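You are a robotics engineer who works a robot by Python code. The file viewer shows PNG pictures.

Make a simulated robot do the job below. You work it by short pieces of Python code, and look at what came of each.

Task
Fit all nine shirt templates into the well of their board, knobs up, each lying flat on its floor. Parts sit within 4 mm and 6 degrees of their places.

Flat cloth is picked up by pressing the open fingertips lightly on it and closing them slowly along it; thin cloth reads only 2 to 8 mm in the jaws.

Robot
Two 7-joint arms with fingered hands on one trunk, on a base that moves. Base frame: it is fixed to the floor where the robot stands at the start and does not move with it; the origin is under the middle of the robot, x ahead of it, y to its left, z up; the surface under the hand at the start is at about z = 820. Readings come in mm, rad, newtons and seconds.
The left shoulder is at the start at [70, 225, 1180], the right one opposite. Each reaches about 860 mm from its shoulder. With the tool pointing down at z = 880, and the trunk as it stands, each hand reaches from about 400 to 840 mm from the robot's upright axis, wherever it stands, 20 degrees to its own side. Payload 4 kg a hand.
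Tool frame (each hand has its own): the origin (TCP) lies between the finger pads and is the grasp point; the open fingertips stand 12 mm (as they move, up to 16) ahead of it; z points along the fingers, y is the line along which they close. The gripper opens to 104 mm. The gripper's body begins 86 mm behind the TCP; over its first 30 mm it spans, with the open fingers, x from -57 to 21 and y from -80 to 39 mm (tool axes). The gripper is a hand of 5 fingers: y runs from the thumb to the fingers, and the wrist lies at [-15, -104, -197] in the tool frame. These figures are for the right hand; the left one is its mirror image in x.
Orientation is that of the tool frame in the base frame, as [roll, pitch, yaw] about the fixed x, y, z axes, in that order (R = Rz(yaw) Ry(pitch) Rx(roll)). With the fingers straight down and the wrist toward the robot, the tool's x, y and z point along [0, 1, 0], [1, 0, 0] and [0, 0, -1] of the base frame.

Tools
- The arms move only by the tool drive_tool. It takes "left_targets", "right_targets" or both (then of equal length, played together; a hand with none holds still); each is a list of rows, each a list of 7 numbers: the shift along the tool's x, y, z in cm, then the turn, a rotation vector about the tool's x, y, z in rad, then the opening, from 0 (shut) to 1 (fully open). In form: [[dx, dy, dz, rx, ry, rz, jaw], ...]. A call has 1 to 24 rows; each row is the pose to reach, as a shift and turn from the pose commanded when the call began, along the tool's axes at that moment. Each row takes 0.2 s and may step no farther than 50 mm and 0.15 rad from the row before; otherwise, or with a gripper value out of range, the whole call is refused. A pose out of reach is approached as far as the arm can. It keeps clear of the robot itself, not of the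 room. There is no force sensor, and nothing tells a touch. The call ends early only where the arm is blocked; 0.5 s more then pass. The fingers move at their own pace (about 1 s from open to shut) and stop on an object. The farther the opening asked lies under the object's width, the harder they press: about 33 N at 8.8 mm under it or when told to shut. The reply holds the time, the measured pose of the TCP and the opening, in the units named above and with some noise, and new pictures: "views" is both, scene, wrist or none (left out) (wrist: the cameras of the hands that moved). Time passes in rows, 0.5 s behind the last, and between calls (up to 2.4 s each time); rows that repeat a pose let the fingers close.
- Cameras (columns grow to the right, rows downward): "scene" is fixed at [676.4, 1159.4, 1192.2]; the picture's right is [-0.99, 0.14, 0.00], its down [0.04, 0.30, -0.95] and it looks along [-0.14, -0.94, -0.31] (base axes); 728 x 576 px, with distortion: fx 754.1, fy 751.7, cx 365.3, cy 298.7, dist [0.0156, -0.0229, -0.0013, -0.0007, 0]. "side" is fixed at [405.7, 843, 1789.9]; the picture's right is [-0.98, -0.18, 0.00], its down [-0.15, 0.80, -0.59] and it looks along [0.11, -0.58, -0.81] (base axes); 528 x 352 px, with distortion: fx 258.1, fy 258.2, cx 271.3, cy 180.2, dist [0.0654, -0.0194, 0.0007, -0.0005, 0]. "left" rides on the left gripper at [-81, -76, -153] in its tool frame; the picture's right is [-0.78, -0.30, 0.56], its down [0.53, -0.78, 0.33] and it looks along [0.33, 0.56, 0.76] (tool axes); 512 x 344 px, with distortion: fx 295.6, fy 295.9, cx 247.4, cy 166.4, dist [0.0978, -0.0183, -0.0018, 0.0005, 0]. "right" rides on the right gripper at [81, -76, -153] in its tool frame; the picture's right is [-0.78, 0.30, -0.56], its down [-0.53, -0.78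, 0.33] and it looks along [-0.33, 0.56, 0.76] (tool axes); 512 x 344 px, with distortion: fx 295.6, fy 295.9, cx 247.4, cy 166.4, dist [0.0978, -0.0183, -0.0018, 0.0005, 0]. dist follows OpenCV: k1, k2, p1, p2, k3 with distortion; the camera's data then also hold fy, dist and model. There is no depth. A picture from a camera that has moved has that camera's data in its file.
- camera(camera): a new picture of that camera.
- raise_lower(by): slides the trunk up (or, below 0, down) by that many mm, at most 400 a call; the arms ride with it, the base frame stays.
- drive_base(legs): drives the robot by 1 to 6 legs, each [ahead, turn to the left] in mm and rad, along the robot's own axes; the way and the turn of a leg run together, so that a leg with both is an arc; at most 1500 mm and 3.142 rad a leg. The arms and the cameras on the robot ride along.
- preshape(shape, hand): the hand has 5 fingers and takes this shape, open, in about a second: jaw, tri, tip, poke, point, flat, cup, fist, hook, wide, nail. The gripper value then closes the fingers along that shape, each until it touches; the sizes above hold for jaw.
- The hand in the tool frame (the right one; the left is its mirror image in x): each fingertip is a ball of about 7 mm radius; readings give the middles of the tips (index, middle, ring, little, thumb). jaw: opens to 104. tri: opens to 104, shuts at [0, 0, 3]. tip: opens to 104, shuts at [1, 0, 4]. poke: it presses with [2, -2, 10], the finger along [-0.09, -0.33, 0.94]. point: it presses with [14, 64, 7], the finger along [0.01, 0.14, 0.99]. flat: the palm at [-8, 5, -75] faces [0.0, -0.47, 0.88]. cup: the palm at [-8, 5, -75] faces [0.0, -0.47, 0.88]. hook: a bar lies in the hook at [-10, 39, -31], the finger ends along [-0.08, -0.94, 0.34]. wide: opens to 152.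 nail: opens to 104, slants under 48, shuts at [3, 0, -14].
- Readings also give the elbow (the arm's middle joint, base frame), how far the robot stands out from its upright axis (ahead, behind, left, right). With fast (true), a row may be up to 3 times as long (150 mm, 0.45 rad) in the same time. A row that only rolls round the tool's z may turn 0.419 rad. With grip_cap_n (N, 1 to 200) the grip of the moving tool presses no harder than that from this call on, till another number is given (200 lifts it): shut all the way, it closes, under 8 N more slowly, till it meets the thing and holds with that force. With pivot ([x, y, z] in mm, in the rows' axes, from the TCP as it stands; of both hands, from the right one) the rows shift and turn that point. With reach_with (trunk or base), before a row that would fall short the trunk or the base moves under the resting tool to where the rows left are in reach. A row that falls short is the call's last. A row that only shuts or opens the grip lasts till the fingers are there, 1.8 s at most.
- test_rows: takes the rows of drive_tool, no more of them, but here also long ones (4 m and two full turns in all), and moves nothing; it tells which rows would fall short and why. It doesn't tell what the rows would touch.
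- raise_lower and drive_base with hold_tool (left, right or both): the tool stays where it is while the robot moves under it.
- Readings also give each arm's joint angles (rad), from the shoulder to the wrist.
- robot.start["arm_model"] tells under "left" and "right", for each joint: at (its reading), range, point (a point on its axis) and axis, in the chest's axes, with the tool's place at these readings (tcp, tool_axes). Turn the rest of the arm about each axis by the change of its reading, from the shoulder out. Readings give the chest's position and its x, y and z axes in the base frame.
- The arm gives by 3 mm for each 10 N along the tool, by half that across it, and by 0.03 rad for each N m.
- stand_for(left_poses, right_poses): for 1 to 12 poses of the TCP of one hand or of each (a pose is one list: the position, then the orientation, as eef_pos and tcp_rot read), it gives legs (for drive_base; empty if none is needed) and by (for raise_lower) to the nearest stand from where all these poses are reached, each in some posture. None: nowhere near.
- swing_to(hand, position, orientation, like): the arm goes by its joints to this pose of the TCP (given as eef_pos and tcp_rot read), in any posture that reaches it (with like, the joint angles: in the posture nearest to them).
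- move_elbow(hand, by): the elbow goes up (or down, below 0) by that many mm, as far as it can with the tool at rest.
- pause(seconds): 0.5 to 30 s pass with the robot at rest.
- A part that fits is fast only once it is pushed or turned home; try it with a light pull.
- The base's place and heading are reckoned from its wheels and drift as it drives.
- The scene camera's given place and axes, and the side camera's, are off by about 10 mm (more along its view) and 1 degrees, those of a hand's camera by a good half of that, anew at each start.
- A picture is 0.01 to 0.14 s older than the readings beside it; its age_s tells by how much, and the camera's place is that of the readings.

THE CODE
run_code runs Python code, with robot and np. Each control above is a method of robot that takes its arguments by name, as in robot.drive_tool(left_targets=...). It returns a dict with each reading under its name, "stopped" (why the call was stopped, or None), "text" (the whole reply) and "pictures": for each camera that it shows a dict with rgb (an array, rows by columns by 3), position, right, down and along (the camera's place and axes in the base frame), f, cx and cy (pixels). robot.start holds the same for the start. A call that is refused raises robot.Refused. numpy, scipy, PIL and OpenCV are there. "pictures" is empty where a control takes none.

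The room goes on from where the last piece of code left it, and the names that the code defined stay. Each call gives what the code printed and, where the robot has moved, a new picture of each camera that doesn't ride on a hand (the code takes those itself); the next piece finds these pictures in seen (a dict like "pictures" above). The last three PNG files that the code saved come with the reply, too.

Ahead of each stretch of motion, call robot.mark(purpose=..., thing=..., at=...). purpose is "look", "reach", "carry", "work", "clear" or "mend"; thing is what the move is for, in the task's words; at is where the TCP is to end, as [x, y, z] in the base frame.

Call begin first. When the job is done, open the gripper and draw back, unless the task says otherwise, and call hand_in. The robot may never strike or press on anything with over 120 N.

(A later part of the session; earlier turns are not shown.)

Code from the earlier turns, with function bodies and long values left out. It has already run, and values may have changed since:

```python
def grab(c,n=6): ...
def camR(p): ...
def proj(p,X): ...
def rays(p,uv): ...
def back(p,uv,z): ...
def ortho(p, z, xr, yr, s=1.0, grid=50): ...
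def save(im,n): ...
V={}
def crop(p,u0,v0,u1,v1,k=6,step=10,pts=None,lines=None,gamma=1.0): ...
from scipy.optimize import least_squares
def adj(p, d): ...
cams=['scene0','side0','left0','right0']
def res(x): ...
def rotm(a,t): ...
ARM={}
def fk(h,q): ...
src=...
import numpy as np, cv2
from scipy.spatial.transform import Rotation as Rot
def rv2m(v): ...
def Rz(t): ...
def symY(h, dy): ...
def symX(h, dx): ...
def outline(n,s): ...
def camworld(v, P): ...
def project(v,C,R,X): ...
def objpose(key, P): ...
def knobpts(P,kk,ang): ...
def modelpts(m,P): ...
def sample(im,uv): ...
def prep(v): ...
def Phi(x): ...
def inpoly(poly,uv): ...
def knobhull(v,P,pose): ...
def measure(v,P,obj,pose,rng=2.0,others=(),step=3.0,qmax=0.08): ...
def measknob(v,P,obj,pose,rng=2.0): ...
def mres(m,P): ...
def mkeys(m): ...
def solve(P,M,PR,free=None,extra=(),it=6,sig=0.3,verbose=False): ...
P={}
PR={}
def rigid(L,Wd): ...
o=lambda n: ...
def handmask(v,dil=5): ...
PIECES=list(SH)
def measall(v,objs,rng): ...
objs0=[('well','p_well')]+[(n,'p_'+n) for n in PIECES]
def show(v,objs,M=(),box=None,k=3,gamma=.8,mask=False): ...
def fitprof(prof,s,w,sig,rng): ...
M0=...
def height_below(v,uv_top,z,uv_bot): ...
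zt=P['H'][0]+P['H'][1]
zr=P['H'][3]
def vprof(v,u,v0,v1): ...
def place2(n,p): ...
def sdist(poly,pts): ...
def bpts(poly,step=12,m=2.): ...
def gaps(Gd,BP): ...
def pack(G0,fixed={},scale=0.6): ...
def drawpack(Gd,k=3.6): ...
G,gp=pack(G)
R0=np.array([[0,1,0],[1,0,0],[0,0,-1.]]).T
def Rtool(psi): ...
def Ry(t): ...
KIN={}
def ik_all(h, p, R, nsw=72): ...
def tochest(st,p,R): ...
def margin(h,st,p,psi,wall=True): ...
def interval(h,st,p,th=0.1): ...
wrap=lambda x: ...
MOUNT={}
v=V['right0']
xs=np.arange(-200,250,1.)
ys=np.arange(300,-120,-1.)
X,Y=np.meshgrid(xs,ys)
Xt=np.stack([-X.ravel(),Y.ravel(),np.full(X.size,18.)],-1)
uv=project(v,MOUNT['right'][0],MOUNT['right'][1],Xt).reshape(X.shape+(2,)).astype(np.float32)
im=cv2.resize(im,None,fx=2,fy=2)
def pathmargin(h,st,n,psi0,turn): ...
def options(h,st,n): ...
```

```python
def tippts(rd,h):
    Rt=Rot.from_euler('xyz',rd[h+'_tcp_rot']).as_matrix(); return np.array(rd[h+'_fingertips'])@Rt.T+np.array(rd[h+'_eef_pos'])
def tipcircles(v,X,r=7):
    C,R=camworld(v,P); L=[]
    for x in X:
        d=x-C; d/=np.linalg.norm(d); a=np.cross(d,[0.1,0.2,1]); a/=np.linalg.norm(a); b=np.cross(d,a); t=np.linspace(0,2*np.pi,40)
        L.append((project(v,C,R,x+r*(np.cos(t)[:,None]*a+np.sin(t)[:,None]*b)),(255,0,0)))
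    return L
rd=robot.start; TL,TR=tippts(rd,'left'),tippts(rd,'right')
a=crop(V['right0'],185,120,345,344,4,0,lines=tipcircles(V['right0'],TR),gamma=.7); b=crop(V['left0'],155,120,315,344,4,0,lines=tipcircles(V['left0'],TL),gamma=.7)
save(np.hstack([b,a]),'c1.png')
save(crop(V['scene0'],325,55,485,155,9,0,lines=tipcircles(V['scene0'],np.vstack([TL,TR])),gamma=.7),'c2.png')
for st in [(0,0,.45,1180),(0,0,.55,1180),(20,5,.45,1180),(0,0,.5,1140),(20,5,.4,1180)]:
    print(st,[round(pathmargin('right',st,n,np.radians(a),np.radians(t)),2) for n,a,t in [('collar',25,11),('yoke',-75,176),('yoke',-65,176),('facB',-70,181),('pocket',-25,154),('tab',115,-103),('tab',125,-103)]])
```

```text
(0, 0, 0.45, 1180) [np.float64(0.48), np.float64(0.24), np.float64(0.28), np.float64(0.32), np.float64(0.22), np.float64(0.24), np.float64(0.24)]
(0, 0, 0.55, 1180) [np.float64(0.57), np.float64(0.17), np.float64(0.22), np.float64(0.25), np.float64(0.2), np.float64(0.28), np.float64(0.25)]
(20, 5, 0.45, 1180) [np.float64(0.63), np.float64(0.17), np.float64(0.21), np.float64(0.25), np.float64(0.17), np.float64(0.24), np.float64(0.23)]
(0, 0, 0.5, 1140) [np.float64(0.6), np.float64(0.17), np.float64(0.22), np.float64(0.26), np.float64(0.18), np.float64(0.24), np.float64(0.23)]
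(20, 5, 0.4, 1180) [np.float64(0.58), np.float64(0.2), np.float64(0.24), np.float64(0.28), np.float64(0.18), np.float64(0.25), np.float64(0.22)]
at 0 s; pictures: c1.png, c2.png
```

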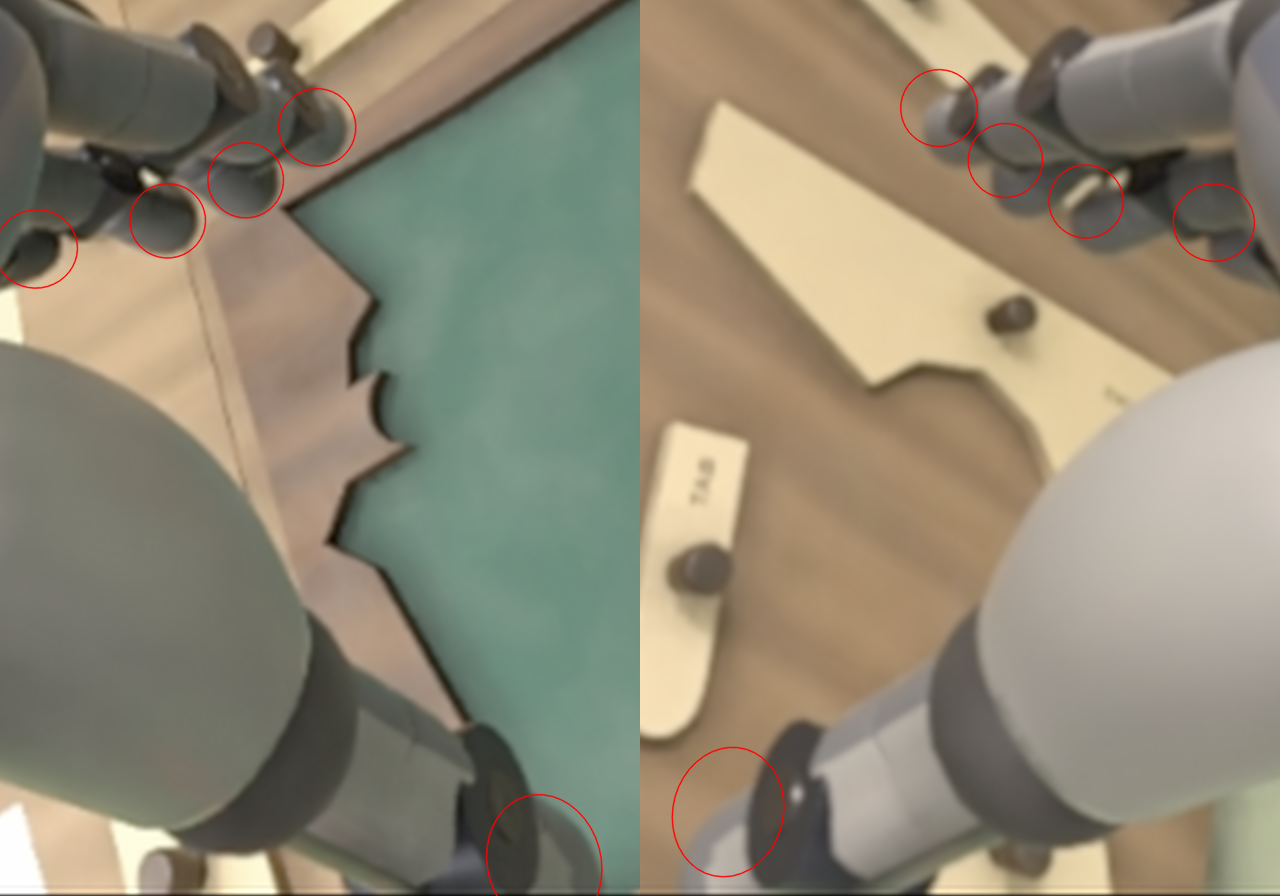

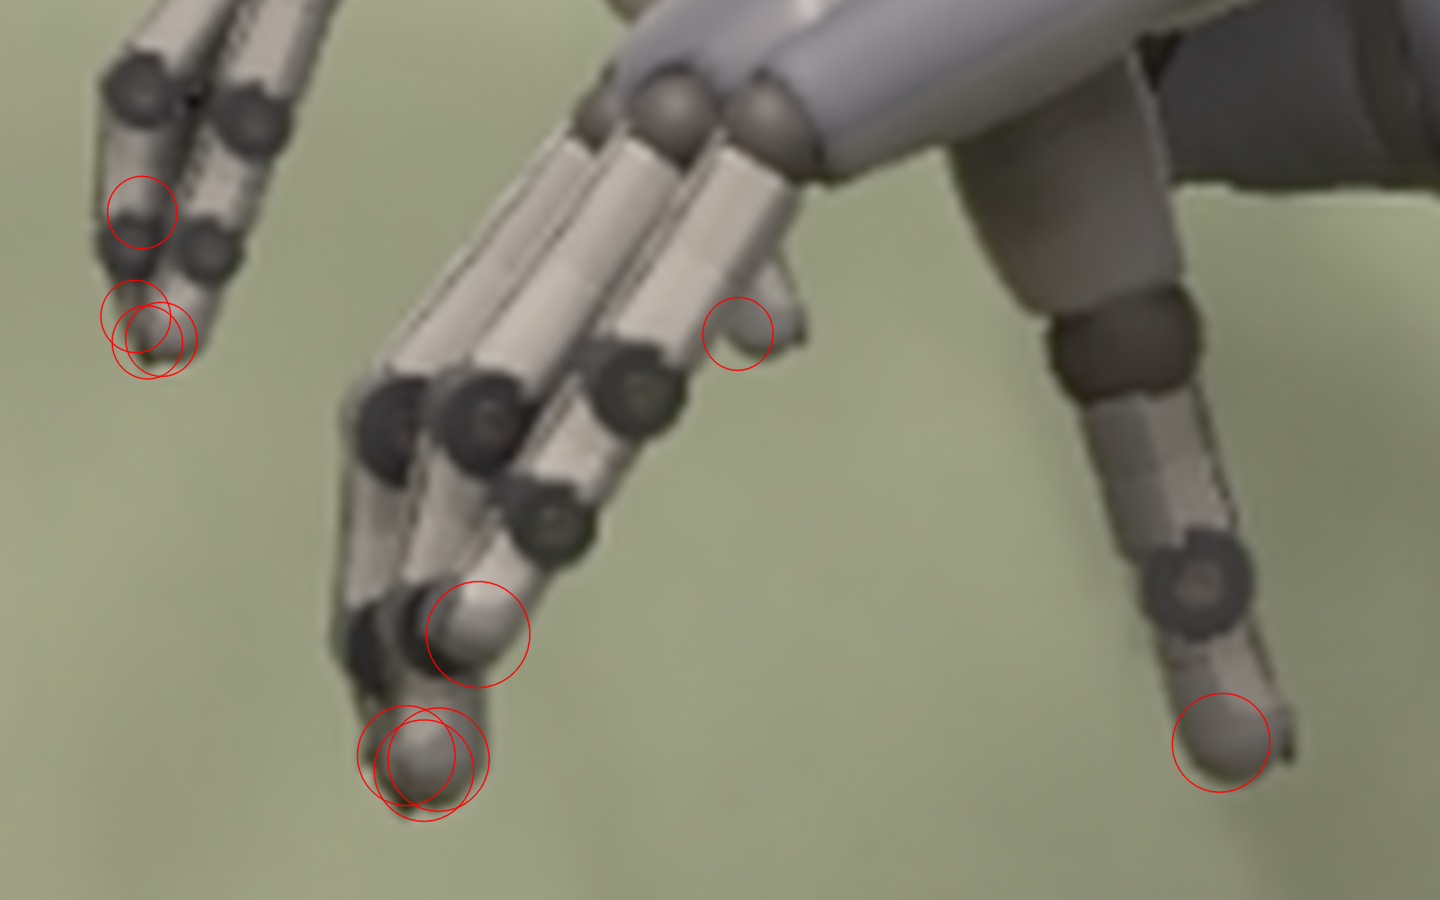

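```python
TIPOBS=[('right0',TR[0],(265,152),.9),('right0',TR[1],(281.8,165),.9),('right0',TR[2],(301.5,174.8),.9),('right0',TR[4],(209.5,337),(1.2,4)),
('left0',TL[0],(233,152.5),.9),('left0',TL[1],(215.5,164.8),.9),('left0',TL[2],(195.8,174.8),.9),('left0',TL[4],(290.5,337),(1.2,4)),
('scene0',TL[4],(461.4,137),.6),('scene0',TL[3],(378.1,124.8),.7),('scene0',TR[4],(410,91.1),.6),('scene0',TR[0],(343.9,91.9),.7)]
for n,X,uv,s in TIPOBS: print(n,project(V[n],V[n]['position'],V[n]['R0'],X[None])[0]-uv)
def tipfac(n,X,uv,s):
    v=V[n]; vv={k:v[k] for k in v if k not in('nz','st')} if v['cam'] in('left','right') else v
    return (lambda P:(project(vv,*camworld(vv,P),X[None])[0]-uv)/np.array(s),['m_'+v['cam']])
EX=[tipfac(*t) for t in TIPOBS]
def addnz(v,tcp):
    k='n_'+v['name']; v['nz']=k; v['tcp']=np.array(tcp,float); P[k]=np.zeros(6); PR[k]=(np.zeros(6),[.5,.5,.5,.0012,.0012,.0012])
addnz(V['left0'],rd['left_eef_pos']); addnz(V['right0'],rd['right_eef_pos'])
# plate 9.1, well depth 9.4, the board lies on the table
PR['H']=(np.array([820.,9.1,832,841.5]),[5,.1,20,20])
EX.append((lambda P:np.array([(P['H'][3]-P['H'][2]-9.3)/.1]),['H']))
for rng in [2,1.5]:
    sd=solve(P,M0,PR,extra=EX,it=5)
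    M0=sum([measall(V[c],objs0,rng) for c in cams],[])
sd=solve(P,M0,PR,extra=EX,it=5)
print({c:np.round(1.48*np.median(np.abs(np.concatenate([mres(m,P) for m in M0 if m['view'] is V[c]]))),2) for c in cams})
print([f(P).round(1) for f,k in EX])
for k in P:
    if k in sd and k[0] not in 'sb': print(k,P[k],'+-',sd[k].round(2))
```

```text
right0 [-4.27  -2.902]
right0 [-4.567 -3.081]
right0 [-4.185 -2.854]
right0 [  0.509 -13.114]
left0 [ 0.723 -2.613]
left0 [ 0.409 -2.145]
left0 [ 0.755 -2.473]
left0 [-5.135 -7.203]
scene0 [-0.295  9.864]
scene0 [ 0.326 10.64 ]
scene0 [-3.602 12.059]
scene0 [-1.478 12.453]
{'scene0': np.float64(0.1), 'side0': np.float64(0.13), 'left0': np.float64(0.07), 'right0': np.float64(0.07)}
[array([-1.2, -0.6]), array([-1.4, -0.4]), array([-0.6,  0.3]), array([ 1.6, -1. ]), array([ 0.6, -0.7]), array([0. , 0.3]), array([0.1, 0.5]), array([-0.7,  0.3]), array([ 0.2, -0.7]), array([ 0.3, -0.6]), array([-2.5,  0.3]), array([ 0.4, -0.1]), array([0.])]
H [820.757   9.1   832.472 841.772] +- [0.63 0.1  0.62 0.61]
K [ 9.408 22.066  7.756  8.   ] +- [0.12 0.21 0.15 0.01]
m_scene [ 6.471 -3.226 -0.419 -0.018 -0.004 -0.011] +- [1.41 0.65 1.77 0.   0.   0.  ]
m_side [ 3.395  0.933  8.045  0.009  0.001 -0.007] +- [2.86 2.09 2.11 0.   0.   0.  ]
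m_left [-0.443 -1.562  4.892 -0.     0.001  0.013] +- [0.53 0.56 0.73 0.   0.   0.  ]
m_right [-2.724 -1.688  4.982  0.001  0.003 -0.01 ] +- [0.57 0.67 0.88 0.   0.   0.  ]
p_collar [ 814.184 -292.512   -0.188] +- [0.85 1.   0.  ]
p_stand [783.805 303.567   3.142] +- [0.59 0.67 0.  ]
p_yoke [ 674.072 -402.503   -3.072] +- [0.82 1.17 0.  ]
p_pocket [ 468.241 -473.532   -2.689] +- [0.94 2.06 0.02]
p_cuff [476.477 462.607  -1.456] +- [0.58 0.79 0.  ]
p_placket [441.383 642.44    3.108] +- [0.78 0.94 0.  ]
p_tab [ 502.536 -302.465    1.804] +- [0.64 0.81 0.  ]
p_facA [863.276  75.756  -0.015] +- [0.68 0.61 0.02]
p_facB [ 620.801 -127.73     3.121] +- [0.49 0.55 0.02]
p_well [557. 155.   0.] +- [0.01 0.01 0.  ]
n_left0 [ 0.087 -0.033  0.021  0.     0.    -0.   ] +- [0.44 0.44 0.46 0.   0.   0.  ]
n_right0 [-0.28  -0.478  0.309 -0.    -0.    -0.   ] +- [0.46 0.47 0.48 0.   0.   0.  ]
at 0 s; pictures: none, as the robot has not moved
```

```python
PR['p_well']=(P['p_well'].copy(),[50,50,.5])
def recentre():
    for n in PIECES+['well']: PR['s_'+n]=(P['s_'+n].copy(),2.5)
for i in range(3):
    recentre(); sd=solve(P,M0,PR,extra=EX,it=4)
print({c:np.round(1.48*np.median(np.abs(np.concatenate([mres(m,P) for m in M0 if m['view'] is V[c]]))),2) for c in cams})
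print([f(P).round(1) for f,k in EX])
for k in P:
    if k in sd and k[0] not in 'sb': print(k,P[k],'+-',sd[k].round(2))

# ---------- motion helpers
def rdpose(r,h): return np.array(r[h+'_eef_pos'],float),Rot.from_euler('xyz',r[h+'_tcp_rot']).as_matrix()
CMD={h:rdpose(robot.start,h) for h in ['left','right']}
LAST=dict(robot.start); JAW={'left':1.,'right':1.}
def psi_of(R): return np.arctan2(R[1,1],R[0,1])
def mkrows(h,poses):
    p0,R0_=CMD[h]; rows=[]; prev=np.zeros(3)
    for p,R,j in poses:
        rv=Rot.from_matrix(R0_.T@R).as_rotvec(); n=np.linalg.norm(rv)
        if n>1e-6:
            alt=rv-rv/n*2*np.pi
            if np.linalg.norm(alt-prev)<np.linalg.norm(rv-prev): rv=alt
        prev=rv; rows.append([*(R0_.T@(p-p0)/10).tolist(),*rv.tolist(),float(np.clip(j,0,1))])
    return rows
def brief(r,h):
    p,R=rdpose(r,h); pc,Rc=CMD[h]
    print(h,'t',r.get('time_s'),'stop',r['stopped'],'pos',p,'psi',round(np.degrees(psi_of(R)),2),'w',r[h+'_gripper_width'],'| meas-cmd',(p-pc).round(1),(Rot.from_matrix(R@Rc.T).as_rotvec()*1000).round(1),'| q',r[h+'_joint angles'],'elbow',r[h+'_elbow'],'chest z',r['chest position'][2])
def play(h,poses,**kw):
    global LAST
    n=len(poses); k=int(np.ceil(n/24)); cuts=np.round(np.linspace(0,n,k+1)).astype(int)
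    for a,b in zip(cuts[:-1],cuts[1:]):
        r=robot.drive_tool(**{h+'_targets':mkrows(h,poses[a:b])},**kw); LAST=r
        if r['stopped'] or 'short' in r['text']:
            print(r['text']); CMD[h]=rdpose(r,h); raise RuntimeError('stopped')
        CMD[h]=(np.array(poses[b-1][0],float),poses[b-1][1]); JAW[h]=poses[b-1][2]
    brief(r,h); return r
def test(h,poses):
    if len(poses)>24: poses=[poses[int(round(i))] for i in np.linspace(0,len(poses)-1,24)]
    r=robot.test_rows(**{h+'_targets':mkrows(h,poses)}); print(r['text'].split('\n')[0] if 'every row' in r['text'] else r['text']); return 'every row' in r['text']
def flow(h,way,vmax=46,wmax=0.142,ease=True,start=None,smooth=0.06,nmin=2):
    # way: list of (p, psi (unwrapped, rad), jaw[, tilt rotvec]); smooth path from the commanded pose, rows within the limits
    p0,R0_=start or CMD[h]; ps0=psi_of(R0_); ps0+=2*np.pi*round((PSI[h]-ps0)/2/np.pi)
    t0=Rot.from_matrix(R0_@Rtool(ps0).T).as_rotvec()
    Wp=np.array([np.r_[p0,ps0,JAW[h],t0]]+[np.r_[w[0],w[1],w[2],(w[3] if len(w)>3 else np.zeros(3))] for w in way])
    cost=lambda D:np.maximum(np.linalg.norm(D[:,:3],axis=1)/vmax,np.hypot(D[:,3],np.linalg.norm(D[:,5:],axis=1))/wmax)
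    s=np.r_[0,np.cumsum(np.maximum(cost(np.diff(Wp,axis=0)),0.3))]; u=np.linspace(0,s[-1],600)
    X=np.stack([np.interp(u,s,Wp[:,i]) for i in range(8)],-1)
    if len(way)>1 and smooth:
        from scipy.ndimage import gaussian_filter1d
        sg=min(0.45,smooth*s[-1])/(u[1]-u[0]); pad=np.vstack([2*X[0]-X[:0:-1],X,2*X[-1]-X[-2::-1]]); X=gaussian_filter1d(pad,sg,axis=0)[599:599+600]
    c=np.r_[0,np.cumsum(np.maximum(cost(np.diff(X,axis=0)),1e-6))]; T=c[-1]
    n=max(nmin,int(np.ceil(T+(1.0 if ease else 0)))); d=np.ones(n)
    if ease and n>2: d[0]=.55; d[-1]=.45
    tt=np.cumsum(d)/d.sum()*T; Y=np.stack([np.interp(tt,c,X[:,i]) for i in range(8)],-1); Y[-1]=Wp[-1]
    return [(y[:3],rv2m(y[5:])@Rtool(y[3]),y[4]) for y in Y],Wp[-1,3]
PSI={'left':0.,'right':0.}
def go(h,way,dry=False,**kw):
    fk_={k:kw.pop(k) for k in list(kw) if k in('vmax','wmax','ease','smooth','nmin')}
    poses,ps=flow(h,way,**fk_); print(len(poses),'rows')
    if not test(h,poses) or dry: return None
    r=play(h,poses,**kw); PSI[h]=ps; return r
poses,_=flow('right',[([814,-292,910],.4,.45)]); print(np.array(mkrows('right',poses)))
```

```text
{'scene0': np.float64(0.1), 'side0': np.float64(0.12), 'left0': np.float64(0.06), 'right0': np.float64(0.07)}
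[array([-0.9, -0.3]), array([-1.1, -0. ]), array([-0.2,  0.7]), array([ 1.3, -0.7]), array([ 0.8, -0.8]), array([0.1, 0.2]), array([0.1, 0.4]), array([-0.7,  0.5]), array([ 0.5, -0.5]), array([ 0.2, -0.5]), array([-1.8,  0.2]), array([ 0.8, -0.1]), array([0.])]
H [821.502   9.101 833.164 842.464] +- [0.73 0.1  0.72 0.71]
K [ 9.389 22.003  7.746  8.   ] +- [0.12 0.21 0.15 0.01]
m_scene [ 8.092 -3.782  1.611 -0.018 -0.006 -0.012] +- [1.78 0.74 2.54 0.   0.   0.  ]
m_side [ 4.151  0.243 10.099  0.008 -0.    -0.009] +- [2.93 2.1  2.56 0.   0.   0.  ]
m_left [-0.307 -1.811  5.522 -0.001 -0.     0.012] +- [0.54 0.57 0.76 0.   0.   0.  ]
m_right [-2.307 -1.299  5.679  0.004  0.001 -0.01 ] +- [0.58 0.68 0.91 0.   0.   0.  ]
p_collar [ 814.152 -290.053   -0.187] +- [1.09 1.19 0.  ]
p_stand [782.933 304.182   3.143] +- [0.98 1.03 0.  ]
p_yoke [ 674.733 -399.929   -3.071] +- [0.98 1.31 0.  ]
p_pocket [ 469.617 -470.592   -2.689] +- [1.03 2.01 0.02]
p_cuff [476.106 462.144  -1.454] +- [0.77 1.18 0.  ]
p_placket [440.786 641.445   3.11 ] +- [1.   1.44 0.  ]
p_tab [ 503.384 -300.822    1.806] +- [0.74 0.91 0.  ]
p_facA [862.582  77.215  -0.013] +- [1.04 0.91 0.02]
p_facB [ 621.008 -126.352    3.122] +- [0.66 0.74 0.02]
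p_well [556.886 155.496   0.003] +- [0.75 0.9  0.  ]
n_left0 [ 0.065  0.082  0.034  0.     0.    -0.   ] +- [0.45 0.47 0.47 0.   0.   0.  ]
n_right0 [ 0.031 -0.103  0.257 -0.    -0.     0.   ] +- [0.46 0.48 0.48 0.   0.   0.  ]
[[-0.483  2.148  1.232  0.    -0.    -0.024  0.966]
 [-1.362  6.053  3.473  0.    -0.    -0.069  0.905]
 [-2.24   9.958  5.714  0.    -0.    -0.113  0.844]
 [-3.119 13.863  7.955  0.001 -0.    -0.158  0.783]
 [-3.998 17.768 10.196  0.001 -0.    -0.202  0.722]
 [-4.876 21.674 12.437  0.001 -0.    -0.247  0.661]
 [-5.755 25.579 14.678  0.001 -0.001 -0.291  0.6  ]
 [-6.633 29.484 16.919  0.001 -0.001 -0.335  0.539]
 [-7.512 33.389 19.16   0.002 -0.001 -0.38   0.477]
 [-7.907 35.146 20.168  0.002 -0.001 -0.4    0.45 ]]
at 0 s; pictures: none, as the robot has not moved
```

```python
robot.mark(purpose='reach',thing='collar template',at=[814,-290,849])
r=robot.drive_base(legs=[[0,0.48]]); print(r['text'])
r=robot.preshape(shape='tri',hand='right'); print(r['text']); LAST=r
CMD={h:rdpose(r,h) for h in ['left','right']}; PSI={h:psi_of(CMD[h][1]) for h in CMD}
SIG={'scene':.6,'side':.65,'left':.8,'right':.8}
def snap(c,name,st=None,n=8):
    v=grab(c,n); prep(v); v['sig']=SIG[c]; v['name']=name; v['rd']={k:x for k,x in LAST.items() if k not in('pictures','text')}; V[name]=v
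    if c in('left','right'):
        v['mask']=handmask(v); addnz(v,LAST[c+'_eef_pos']); v['st']=st
    return v
P['stR']=np.zeros(6); PR['stR']=(np.zeros(6),[8,8,.4,.001,.001,.015])
for c in ['right','left','scene','side']: snap(c,c+'1','stR')
save(np.vstack([show(V[c],objs0,k=2.2) for c in['left1','right1']]),'c1.png')
```

```text
time_s: 1.9
left_eef_pos: [327.1, 390.7, 1080.4]
left_tcp_rot: [-3.141, 0.001, 2.053]
left_gripper_width: 103.8
left_shape: jaw
left_fingertips: [[-6.5, 58.6, 3.5], [11.1, 58.7, 3.4], [27.8, 59.2, -0.2], [43.4, 56.4, -18.8], [-0.1, -59.5, 1.9]]
left_joint angles: [1.143, 0.787, -0.688, 2.248, 1.004, -1.95, 1.023]
left_elbow: [52.1, 536.7, 1092.9]
right_eef_pos: [509.0, 26.3, 1111.5]
right_tcp_rot: [3.141, -0.002, 2.055]
right_gripper_width: 103.6
right_shape: jaw
right_fingertips: [[6.7, 57.9, 2.7], [-10.9, 58.7, 4.4], [-28.3, 59.1, 0.5], [-42.6, 56.2, -18.9], [0.3, -58.3, 1.8]]
right_joint angles: [1.447, 0.976, -0.935, 2.239, 1.227, -1.785, 1.093]
right_elbow: [464.5, -305.6, 1166.3]
trunk travel left (down, up): [-675.0, 265.0]
robot x, y, heading: [2.5, 3.5, 0.487]
stands out: [548.0, 270.0, 526.0, 565.0]
chest position: [1.3, -1.0, 1179.7]
chest axes: [[0.8851, 0.4654, -0.0001], [-0.4654, 0.8851, 0.0007], [0.0004, -0.0006, 1.0]]
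time_s: 2.8
left_eef_pos: [327.1, 391.1, 1080.3]
left_tcp_rot: [-3.141, 0.001, 2.053]
left_gripper_width: 103.8
left_shape: jaw
left_fingertips: [[-6.5, 58.6, 3.5], [11.1, 58.7, 3.4], [27.8, 59.2, -0.2], [43.4, 56.4, -18.8], [-0.1, -59.5, 1.9]]
left_joint angles: [1.143, 0.787, -0.688, 2.248, 1.004, -1.95, 1.023]
left_elbow: [56.1, 539.7, 1092.9]
right_eef_pos: [508.6, 26.6, 1111.6]
right_tcp_rot: [3.141, 0.0, 2.053]
right_gripper_width: 101.9
right_shape: tri
right_fingertips: [[9.5, 58.2, 2.6], [-8.8, 59.0, 4.5], [-24.9, -7.1, -50.4], [-37.6, -9.1, -56.1], [0.7, -59.8, 2.5]]
right_joint angles: [1.447, 0.976, -0.935, 2.239, 1.227, -1.785, 1.093]
right_elbow: [465.2, -310.3, 1166.2]
trunk travel left (down, up): [-675.0, 265.0]
robot x, y, heading: [2.6, 3.5, 0.487]
stands out: [548.0, 270.0, 527.0, 564.0]
chest position: [1.1, -0.8, 1180.7]
chest axes: [[0.8855, 0.4646, -0.0001], [-0.4646, 0.8855, 0.0], [0.0001, 0.0, 1.0]]
at 3 s; pictures: scene, side, c1.png
```

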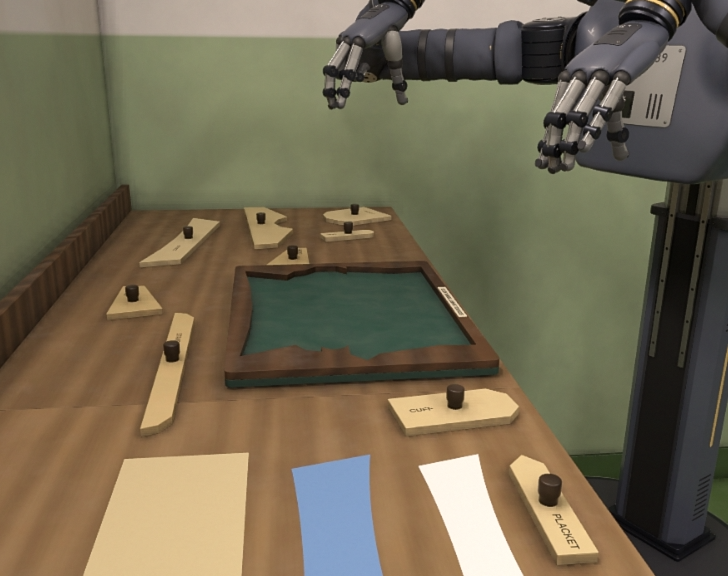

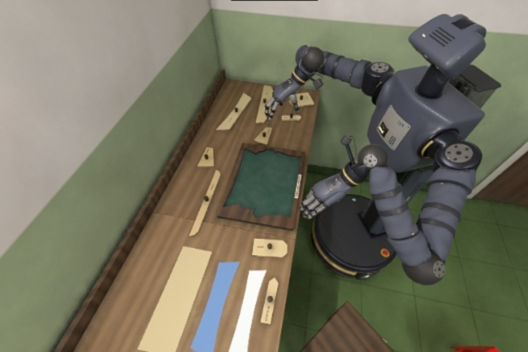

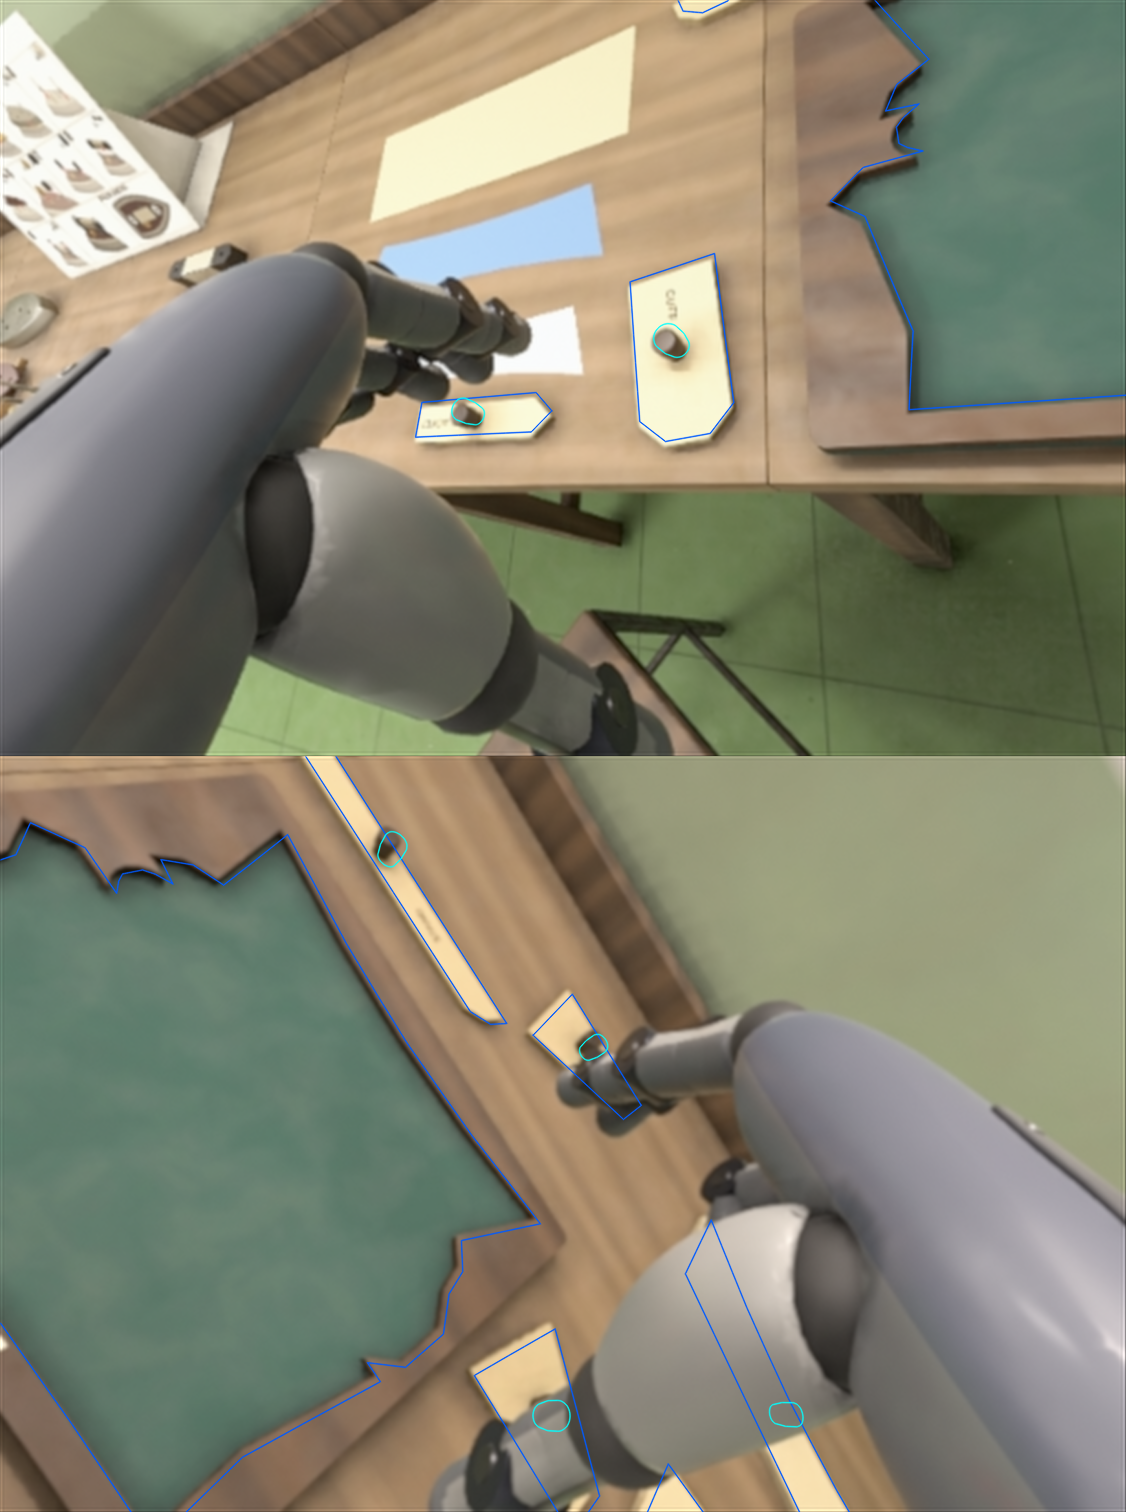

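```python
_fit0=fitprof
def fitprof(prof,s,w,sig,rng):
    sat=prof.max(0)>250.5
    if sat.all(): return None
    if not sat.any(): return _fit0(prof,s,w,sig,rng)
    f=_fit0(prof*(~sat),s,w,sig,rng)
    if f is None: return None
    co=f[2].copy(); x=s-f[0]
    co[0,sat]=prof[np.argmin(np.abs(x+3*sig)),sat]; co[1,sat]=prof[np.argmin(np.abs(x-w-3*sig)),sat]
    return f[0],f[1],co
m=np.zeros((352,528),np.uint8); cv2.fillPoly(m,[np.array([(262,122),(264,96),(300,50),(330,70),(303,113),(290,117),(278,108),(274,123)]),np.array([(298,195),(340,160),(340,225),(298,225)])],1); V['side1']['mask']=m>0
MM={c:[m for m in M0 if m['view'] is V[c]] for c in cams}
OBJ={c:objs0 for c in cams}
def allM(names=None): return sum([MM[c] for c in (names or MM)],[])
def rms(c):
    r=np.concatenate([mres(m,P) for m in MM[c]]); return (len(r),round(float(1.48*np.median(np.abs(r))),2))
def addview(name,objs,free=(),rngs=(4,2.5,1.5)):
    v=V[name]; OBJ[name]=objs; fr=set(free)|{v.get('nz')}
    old=PR.get(v.get('nz'))
    for rng in rngs:
        MM[name]=measall(v,objs,rng)
        if v.get('nz'): PR[v['nz']]=(old[0],np.array(old[1])*4)
        if MM[name] and fr!={None}: solve(P,MM[name],PR,free=lambda k:k in fr,it=4)
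    if v.get('nz'): PR[v['nz']]=old
    print(name,rms(name),[(m['obj'],m['kind'][0],len(m['e'])) for m in MM[name]])
for c in ['right1','left1','side1']: addview(c,objs0)
recentre(); sd=solve(P,allM(),PR,extra=EX,it=5)
for c in MM: MM[c]=measall(V[c],OBJ[c],1.5)
recentre(); sd=solve(P,allM(),PR,extra=EX,it=5)
print({c:rms(c) for c in MM}); print([f(P).round(1) for f,k in EX])
for k in P:
    if k in sd and k!='s_well': print(k,P[k],'+-',sd[k].round(2))
save(np.vstack([show(V[c],objs0,MM[c],k=2.2,mask=True) for c in['left1','right1']]),'c1.png')
```

```text
right1 (367, 0.1) [('well', 'e', 183), ('collar', 'e', 19), ('stand', 'e', 80), ('stand', 'k', 21), ('yoke', 'e', 5), ('facA', 'e', 18), ('facA', 'k', 14), ('facB', 'e', 27)]
left1 (164, 0.13) [('well', 'e', 105), ('stand', 'e', 4), ('cuff', 'e', 10), ('cuff', 'k', 24), ('placket', 'e', 10), ('placket', 'k', 11)]
side1 (174, 0.12) [('well', 'e', 43), ('collar', 'e', 21), ('stand', 'e', 35), ('yoke', 'e', 10), ('pocket', 'e', 1), ('cuff', 'e', 23), ('placket', 'e', 21), ('tab', 'e', 2), ('facA', 'e', 11), ('facB', 'e', 7)]
{'scene0': (730, 0.1), 'side0': (177, 0.11), 'left0': (295, 0.06), 'right0': (403, 0.07), 'right1': (367, 0.06), 'left1': (161, 0.09), 'side1': (172, 0.11)}
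[array([-1. , -0.1]), array([-1.3,  0.1]), array([-0.6,  0.9]), array([ 1.4, -0.9]), array([ 0.7, -0.9]), array([0. , 0.2]), array([0. , 0.3]), array([-0.6,  0.5]), array([ 0.6, -0.6]), array([ 0.1, -0.7]), array([-2. ,  0.1]), array([ 0.5, -0.3]), array([0.])]
H [821.592   9.101 833.364 842.664] +- [0.7  0.1  0.68 0.68]
K [ 9.411 22.074  7.743  8.   ] +- [0.11 0.19 0.14 0.01]
m_scene [ 7.683 -3.868  3.544 -0.017 -0.005 -0.012] +- [1.68 0.69 2.3  0.   0.   0.  ]
b_scene [ 0.047  0.016  0.09  -0.206] +- [0.06 0.09 0.08 0.08]
m_side [ 3.954  0.511 12.016  0.009  0.    -0.009] +- [2.46 1.69 2.22 0.   0.   0.  ]
b_side [ 0.057  0.054 -0.01   0.   ] +- [0.04 0.08 0.08 0.15]
m_left [-0.339 -1.528  5.48  -0.     0.     0.013] +- [0.48 0.47 0.62 0.   0.   0.  ]
b_left [ 0.101  0.106  0.074 -0.013] +- [0.06 0.11 0.09 0.09]
m_right [-2.525 -2.037  4.745  0.001  0.002 -0.012] +- [0.47 0.53 0.7  0.   0.   0.  ]
b_right [ 0.123  0.097  0.103 -0.178] +- [0.06 0.09 0.08 0.08]
s_collar [-26.368 145.416  37.762 172.946  24.956  26.495  28.593  33.247   0.447] +- [0.39 0.87 0.77 0.95 0.89 0.53 0.51 0.6  0.66]
s_stand [ 14.226 145.48    2.686 162.793 -13.694 168.432   0.03 ] +- [0.2  1.25 1.21 1.17 0.19 0.96 0.39]
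s_yoke [ 25.333  36.81   34.606  60.163  54.667  18.32  164.431 -26.073 168.858  -0.918] +- [0.99 1.23 1.61 0.61 1.08 0.65 0.88 0.35 0.92 0.57]
s_pocket [ 61.648  55.252 -42.984  56.008 -62.339  35.1   -71.678   0.776] +- [1.14 1.41 2.5  1.33 2.07 2.47 2.07 1.39]
s_cuff [-66.004  15.554 -48.529  33.275  64.11   -0.29 ] +- [0.32 0.9  0.88 0.16 0.28 0.26]
s_placket [-68.254  16.059  58.579  75.764   0.062] +- [0.32 0.08 0.61 0.62 0.14]
s_tab [-53.116  16.201  37.411  54.185   0.141] +- [0.35 0.16 1.23 0.41 0.31]
s_facA [ 26.718 -72.164  27.248  55.429 -46.802  37.999  -4.974 -72.542] +- [1.43 2.11 1.12 0.76 0.85 1.01 1.45 2.07]
s_facB [ 27.226 -54.682  26.834  71.123  -5.518  70.742 -46.541 -37.594] +- [1.07 0.62 1.36 0.81 1.35 0.69 0.77 0.92]
p_collar [ 813.231 -290.336   -0.187] +- [1.   1.02 0.  ]
p_stand [782.328 303.749   3.143] +- [0.91 0.89 0.  ]
p_yoke [ 673.954 -400.354   -3.071] +- [0.91 1.13 0.  ]
p_pocket [ 468.995 -470.72    -2.688] +- [0.97 1.92 0.02]
p_cuff [476.023 461.188  -1.454] +- [0.72 0.99 0.  ]
p_placket [440.855 640.349   3.11 ] +- [0.94 1.29 0.  ]
p_tab [ 502.694 -301.072    1.806] +- [0.68 0.82 0.  ]
p_facA [861.759  76.732  -0.013] +- [0.96 0.78 0.02]
p_facB [ 620.372 -126.435    3.121] +- [0.61 0.64 0.02]
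p_well [556.507 155.133   0.002] +- [0.71 0.83 0.  ]
n_left0 [ 0.041 -0.012 -0.384  0.     0.001  0.   ] +- [0.41 0.44 0.42 0.   0.   0.  ]
n_right0 [ 0.161 -0.016  0.15   0.001 -0.    -0.   ] +- [0.42 0.45 0.44 0.   0.   0.  ]
stR [ 0.926 -3.25   0.426 -0.    -0.    -0.006] +- [0.67 0.69 0.34 0.   0.   0.  ]
n_right1 [ 0.081 -0.06   0.316 -0.001 -0.     0.   ] +- [0.45 0.45 0.43 0.   0.   0.  ]
n_left1 [-0.077  0.047  0.35   0.    -0.    -0.   ] +- [0.45 0.45 0.44 0.   0.   0.  ]
at 3 s; pictures: c1.png
```

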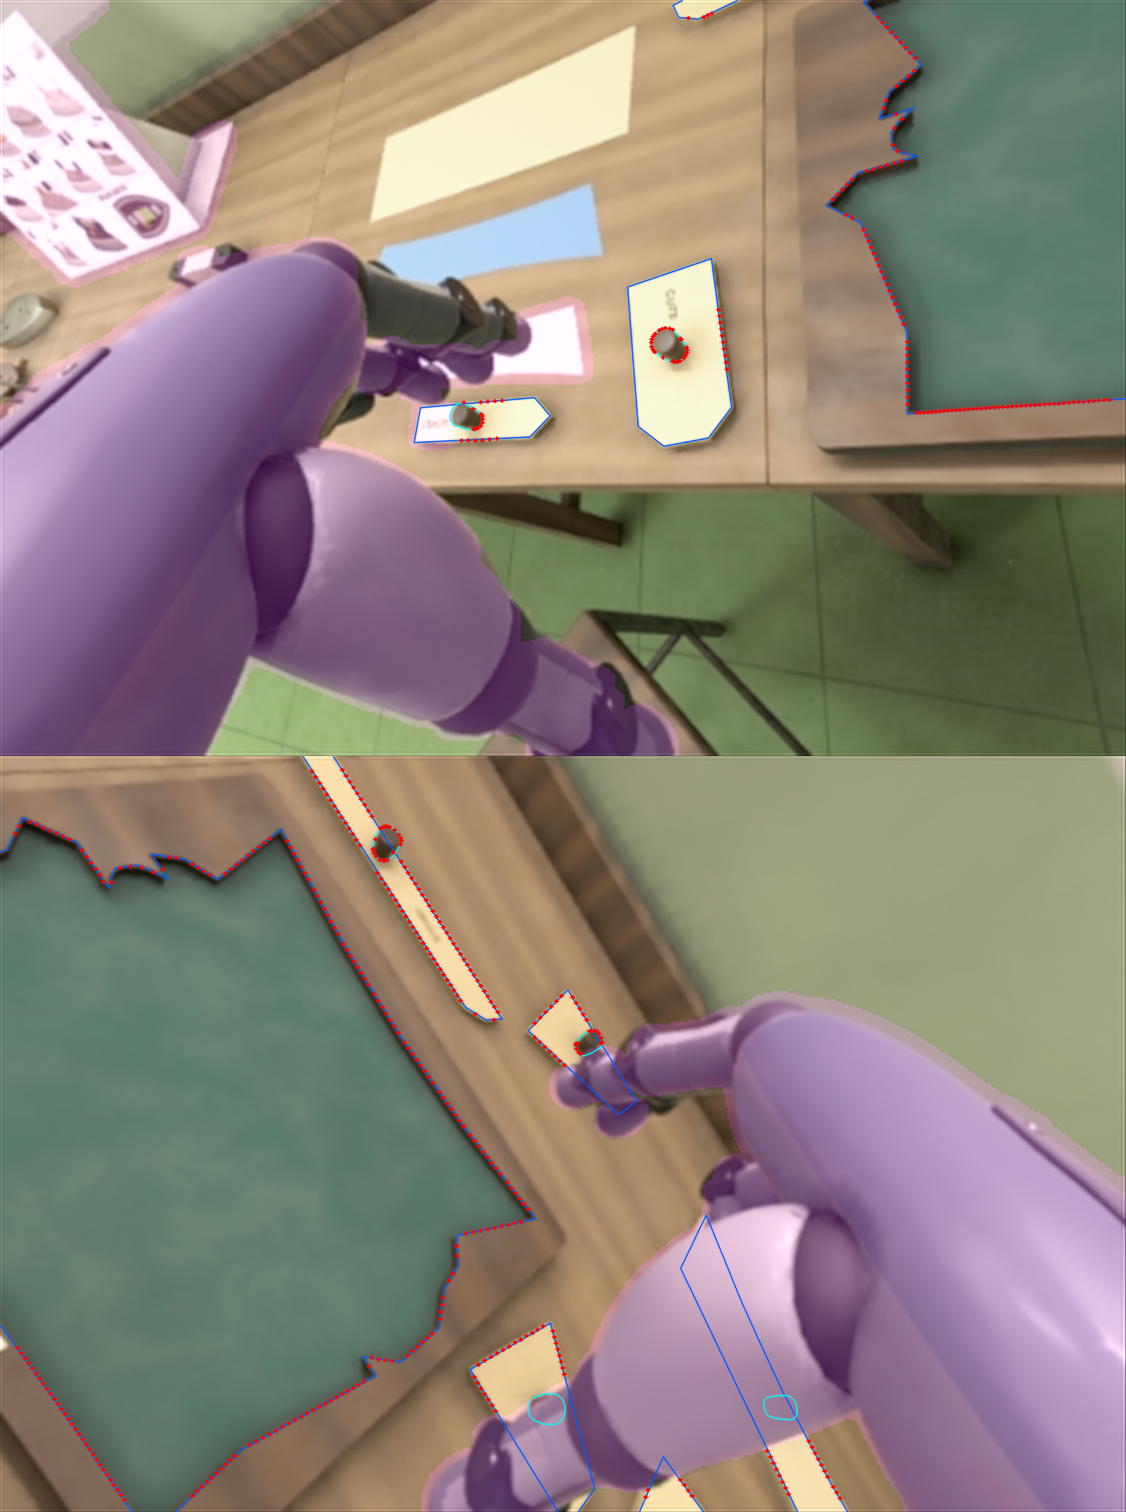

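```python
ST='stR'; T0=np.array([550.,150,840])
def w2r(X): e=P[ST]; return T0+rv2m(e[3:]).T@(np.asarray(X,float)-e[:3]-T0)
def r2w(X): e=P[ST]; return T0+rv2m(e[3:])@(np.asarray(X,float)-T0)+e[:3]
def grasp_point(n,psi,dz=0):
    k=np.r_[P['p_'+n][:2],P['H'][0]+P['H'][1]+18.5+dz]
    return w2r(k)-Rtool(psi)@np.array([0,0.9,0])
psi=np.radians(25); g=grasp_point('collar',psi); print(g)
robot.mark(purpose='reach',thing='collar template',at=g.round().tolist())
r=go('right',[(g+[0,0,45],psi,.42)])
if r:
    print(r['right_fingertips'])
    snap('right','r2',ST); addview('r2',objs0); print(P['n_r2'])
    save(show(V['r2'],objs0,MM['r2'],k=3,mask=True),'c1.png')
```

```text
[ 814.101 -285.892  848.592]
12 rows
every row is in reach
right t 5.9 stop None pos [ 812.4 -286.3  894.7] psi 24.88 w 41.8 | meas-cmd [-1.7 -0.4  1.1] [ 0.8  5.4 -2.1] | q [0.988, 1.168, -0.923, 0.901, 1.557, -0.902, -0.365] elbow [415.8, -369.5, 1114.9] chest z 1183.5
[[7.6, 27.8, 3.9], [-9.1, 28.3, 4.3], [-25.6, -6.8, -54.9], [-37.3, -8.0, -61.9], [-0.1, -29.1, 3.4]]
r2 (37, 0.27) [('collar', 'k', 37)]
[ 0.55   0.589 -1.566  0.001 -0.001 -0.   ]
at 6 s; pictures: scene, side, c1.png
```

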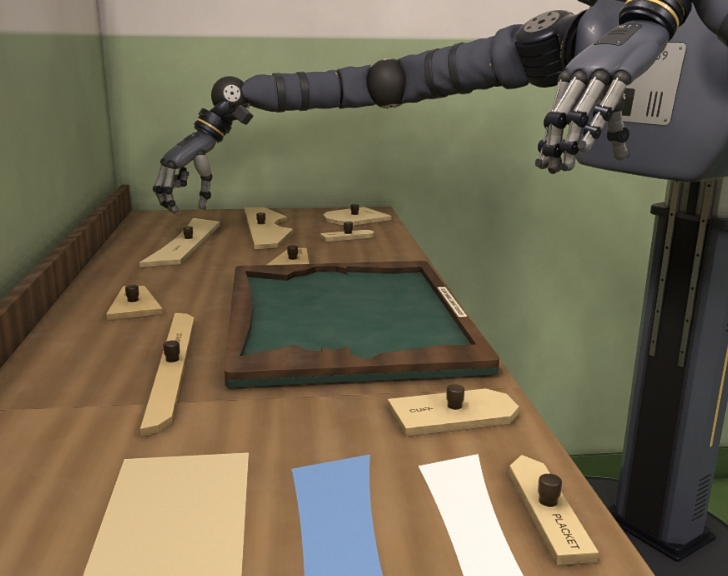

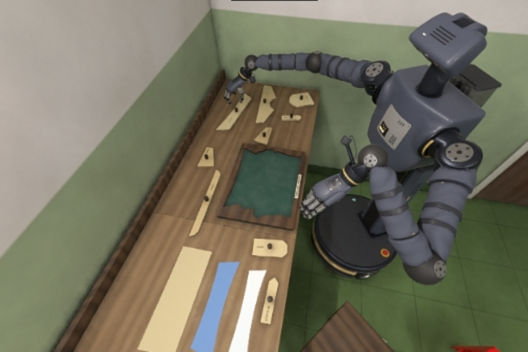

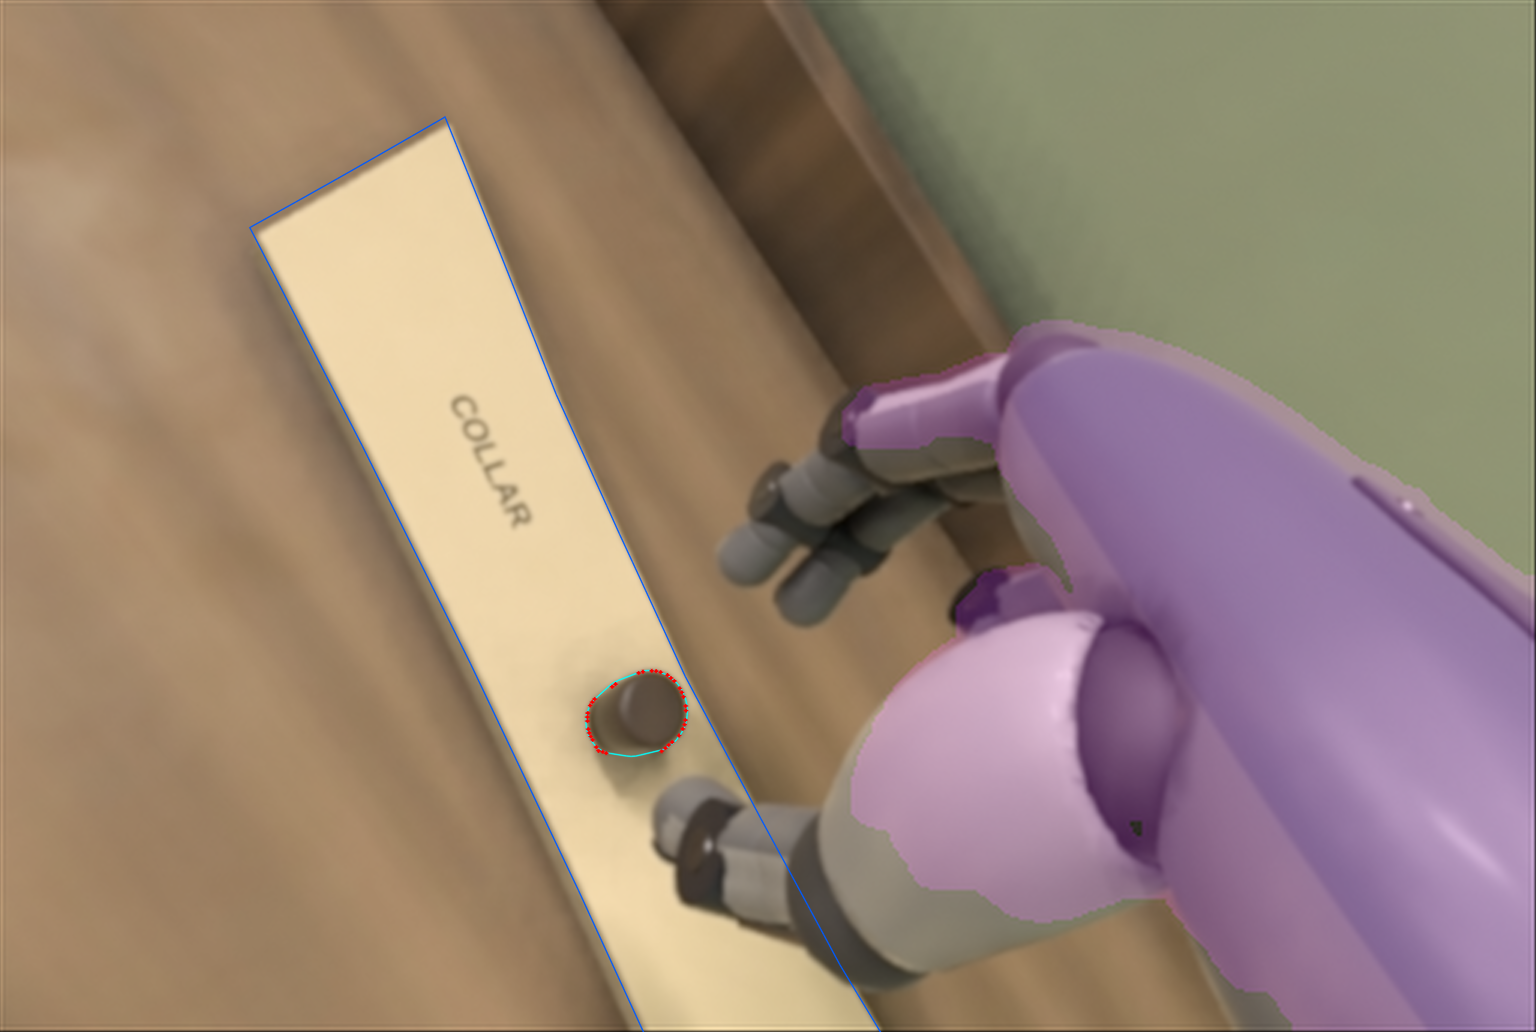

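```python
_s=src[src.index('def measure('):src.index('def measknob(')].replace('0.35 if well else 0.75','0.35 if well else 0.58')
_s=_s.replace("        t2,R2=objpose(p2,P)\n","        t2,R2=objpose(p2,P)\n        if (t2-C)@R[2]<60 or (o2=='well' and v['cam'] not in('scene','side')): continue\n")
_s=_s.replace("for dz in(0,-P['H'][1]): occ.append(project(v,C,R,np.c_[O2,np.full(len(O2),dz)]@R2.T+t2))",
 "O2=np.vstack([np.linspace(a,b,8,endpoint=False) for a,b in zip(O2,np.roll(O2,-1,0))])\n                for dz in(0,-P['H'][1]):\n                    X2=np.c_[O2,np.full(len(O2),dz)]@R2.T+t2; occ.append(project(v,C,R,X2[(X2-C)@R[2]>40]))")
_s=_s.replace("top[0]>top[2]*1.25 and","top[0]>top[2]*1.15 and")
exec(_s); MEAS_SRC=_s
POLY={'open':np.array([(715,555),(722,535),(748,518),(752,480),(775,460),(818,452),(825,420),(850,392),(960,362),(1005,352),(1030,335),(1100,335),(1200,370),(1360,475),(1536,615),(1536,1032),(1225,1032),(1165,880),(1040,940),(930,975),(885,993),(840,985),(795,940),(735,925),(678,900),(672,860),(652,845),(655,800),(690,775),(730,785),(755,805),(815,808),(850,745),(900,685),(955,640),(948,605),(985,572),(1030,562),(1000,510),(950,510),(890,550),(850,590),(825,622),(795,627),(775,600),(785,570),(745,588),(720,572)])/3.}
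def polymask(c,kind,dil=5):
    p=POLY[kind].copy()
    if c=='left': p[:,0]=np.where(p[:,0]>510,0,498-p[:,0])
    m=np.zeros((344,512),np.uint8); cv2.fillPoly(m,[np.round(p).astype(np.int32)],1)
    return cv2.dilate(m,cv2.getStructuringElement(cv2.MORPH_ELLIPSE,(2*dil+1,2*dil+1)))>0
def greymask(v,dil=3):
    im=cv2.GaussianBlur(v['rgb'].astype(np.float32),(0,0),.7); r,g,b=im[...,0],im[...,1],im[...,2]
    m=((r<b*1.22)&(g<r*1.08)).astype(np.uint8); m=cv2.morphologyEx(m,cv2.MORPH_OPEN,np.ones((3,3),np.uint8))
    m=cv2.morphologyEx(m,cv2.MORPH_CLOSE,np.ones((5,5),np.uint8))
    n,lab,st,_=cv2.connectedComponentsWithStats(m); keep=np.isin(lab,[i for i in range(1,n) if st[i,4]>150])
    return cv2.dilate(keep.astype(np.uint8),cv2.getStructuringElement(cv2.MORPH_ELLIPSE,(2*dil+1,2*dil+1)))>0
def snap(c,name,st=None,kind='open',n=8):
    v=grab(c,n); prep(v); v['sig']=SIG[c]; v['name']=name; v['rd']={k:x for k,x in LAST.items() if k not in('pictures','text')}; V[name]=v
    if c in('left','right'):
        v['mask']=polymask(c,kind) if kind in POLY else handmask(v); addnz(v,LAST[c+'_eef_pos']); v['st']=st
    else: v['mask']=greymask(v)
    return v
V['r2']['mask']=polymask('right','open')
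addview('r2',objs0)
for c in ['left0','right0','left1','right1']: MM[c]=measall(V[c],OBJ[c],1.5)
def tipfac_tool(v,tips):
    # tips: list of (tool xyz, uv); the camera's nominal mount
    c=v['cam']; vv={k:v[k] for k in ('f','fy','cx','cy','dist','cam')}; vv['position']=np.array([81 if c=='right' else -81,-76,-153.]); vv['R0']=MOUNT[c][1]
    X=np.array([t[0] for t in tips],float); U=np.array([t[1] for t in tips],float)
    return (lambda P:((project(vv,*camworld(vv,P),X)-U)/0.9).ravel(),['m_'+c])
tp=V['r2']['rd']['right_fingertips']
EX.append(tipfac_tool(V['r2'],[(tp[0],(746/3,557/3)),(tp[1],(804/3,598/3)),(tp[4],(692/3,812/3))])); print(EX[-1][0](P))
def refit(show_keys=(),it=4,names=None):
    recentre(); sd=solve(P,allM(names),PR,extra=EX,it=it)
    for k in show_keys: print(k,P[k],'+-',sd[k].round(2))
    return sd
refit(); MM['r2']=measall(V['r2'],objs0,1.5)
sd=refit(['H','K','m_right','stR','n_r2','p_collar','s_collar','p_well']); print({c:rms(c) for c in MM},EX[-1][0](P))
print(grasp_point('collar',psi))
save(show(V['r2'],objs0,MM['r2'],k=3,mask=True),'c1.png')
```

```text
r2 (230, 0.09) [('collar', 'e', 193), ('collar', 'k', 37)]
[ 2.479 -1.365  1.537 -2.862  1.112  3.29 ]
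H [821.153   9.1   833.017 842.317] +- [0.57 0.1  0.55 0.55]
K [ 9.517 22.219  7.873  8.   ] +- [0.09 0.18 0.12 0.01]
m_right [-2.094 -2.242  3.97  -0.     0.002 -0.012] +- [0.36 0.39 0.59 0.   0.   0.  ]
stR [ 0.783 -2.656  0.405  0.    -0.    -0.006] +- [0.52 0.58 0.33 0.   0.   0.  ]
n_r2 [-0.116  0.14   0.045  0.    -0.     0.   ] +- [0.46 0.46 0.43 0.   0.   0.  ]
p_collar [ 813.676 -290.901   -0.187] +- [0.71 0.71 0.  ]
s_collar [-25.976 145.679  37.949 172.878  25.239  26.744  28.73   33.563   0.156] +- [0.18 0.55 0.29 0.6  0.22 0.21 0.21 0.24 0.54]
p_well [556.705 155.451   0.002] +- [0.67 0.79 0.  ]
{'scene0': (730, 0.1), 'side0': (177, 0.12), 'left0': (296, 0.07), 'right0': (403, 0.07), 'right1': (366, 0.06), 'left1': (223, 0.1), 'side1': (172, 0.11), 'r2': (230, 0.06)} [ 1.713 -1.316  0.71  -2.87   0.289  2.895]
[ 814.563 -287.124  848.351]
at 6 s; pictures: c1.png
```

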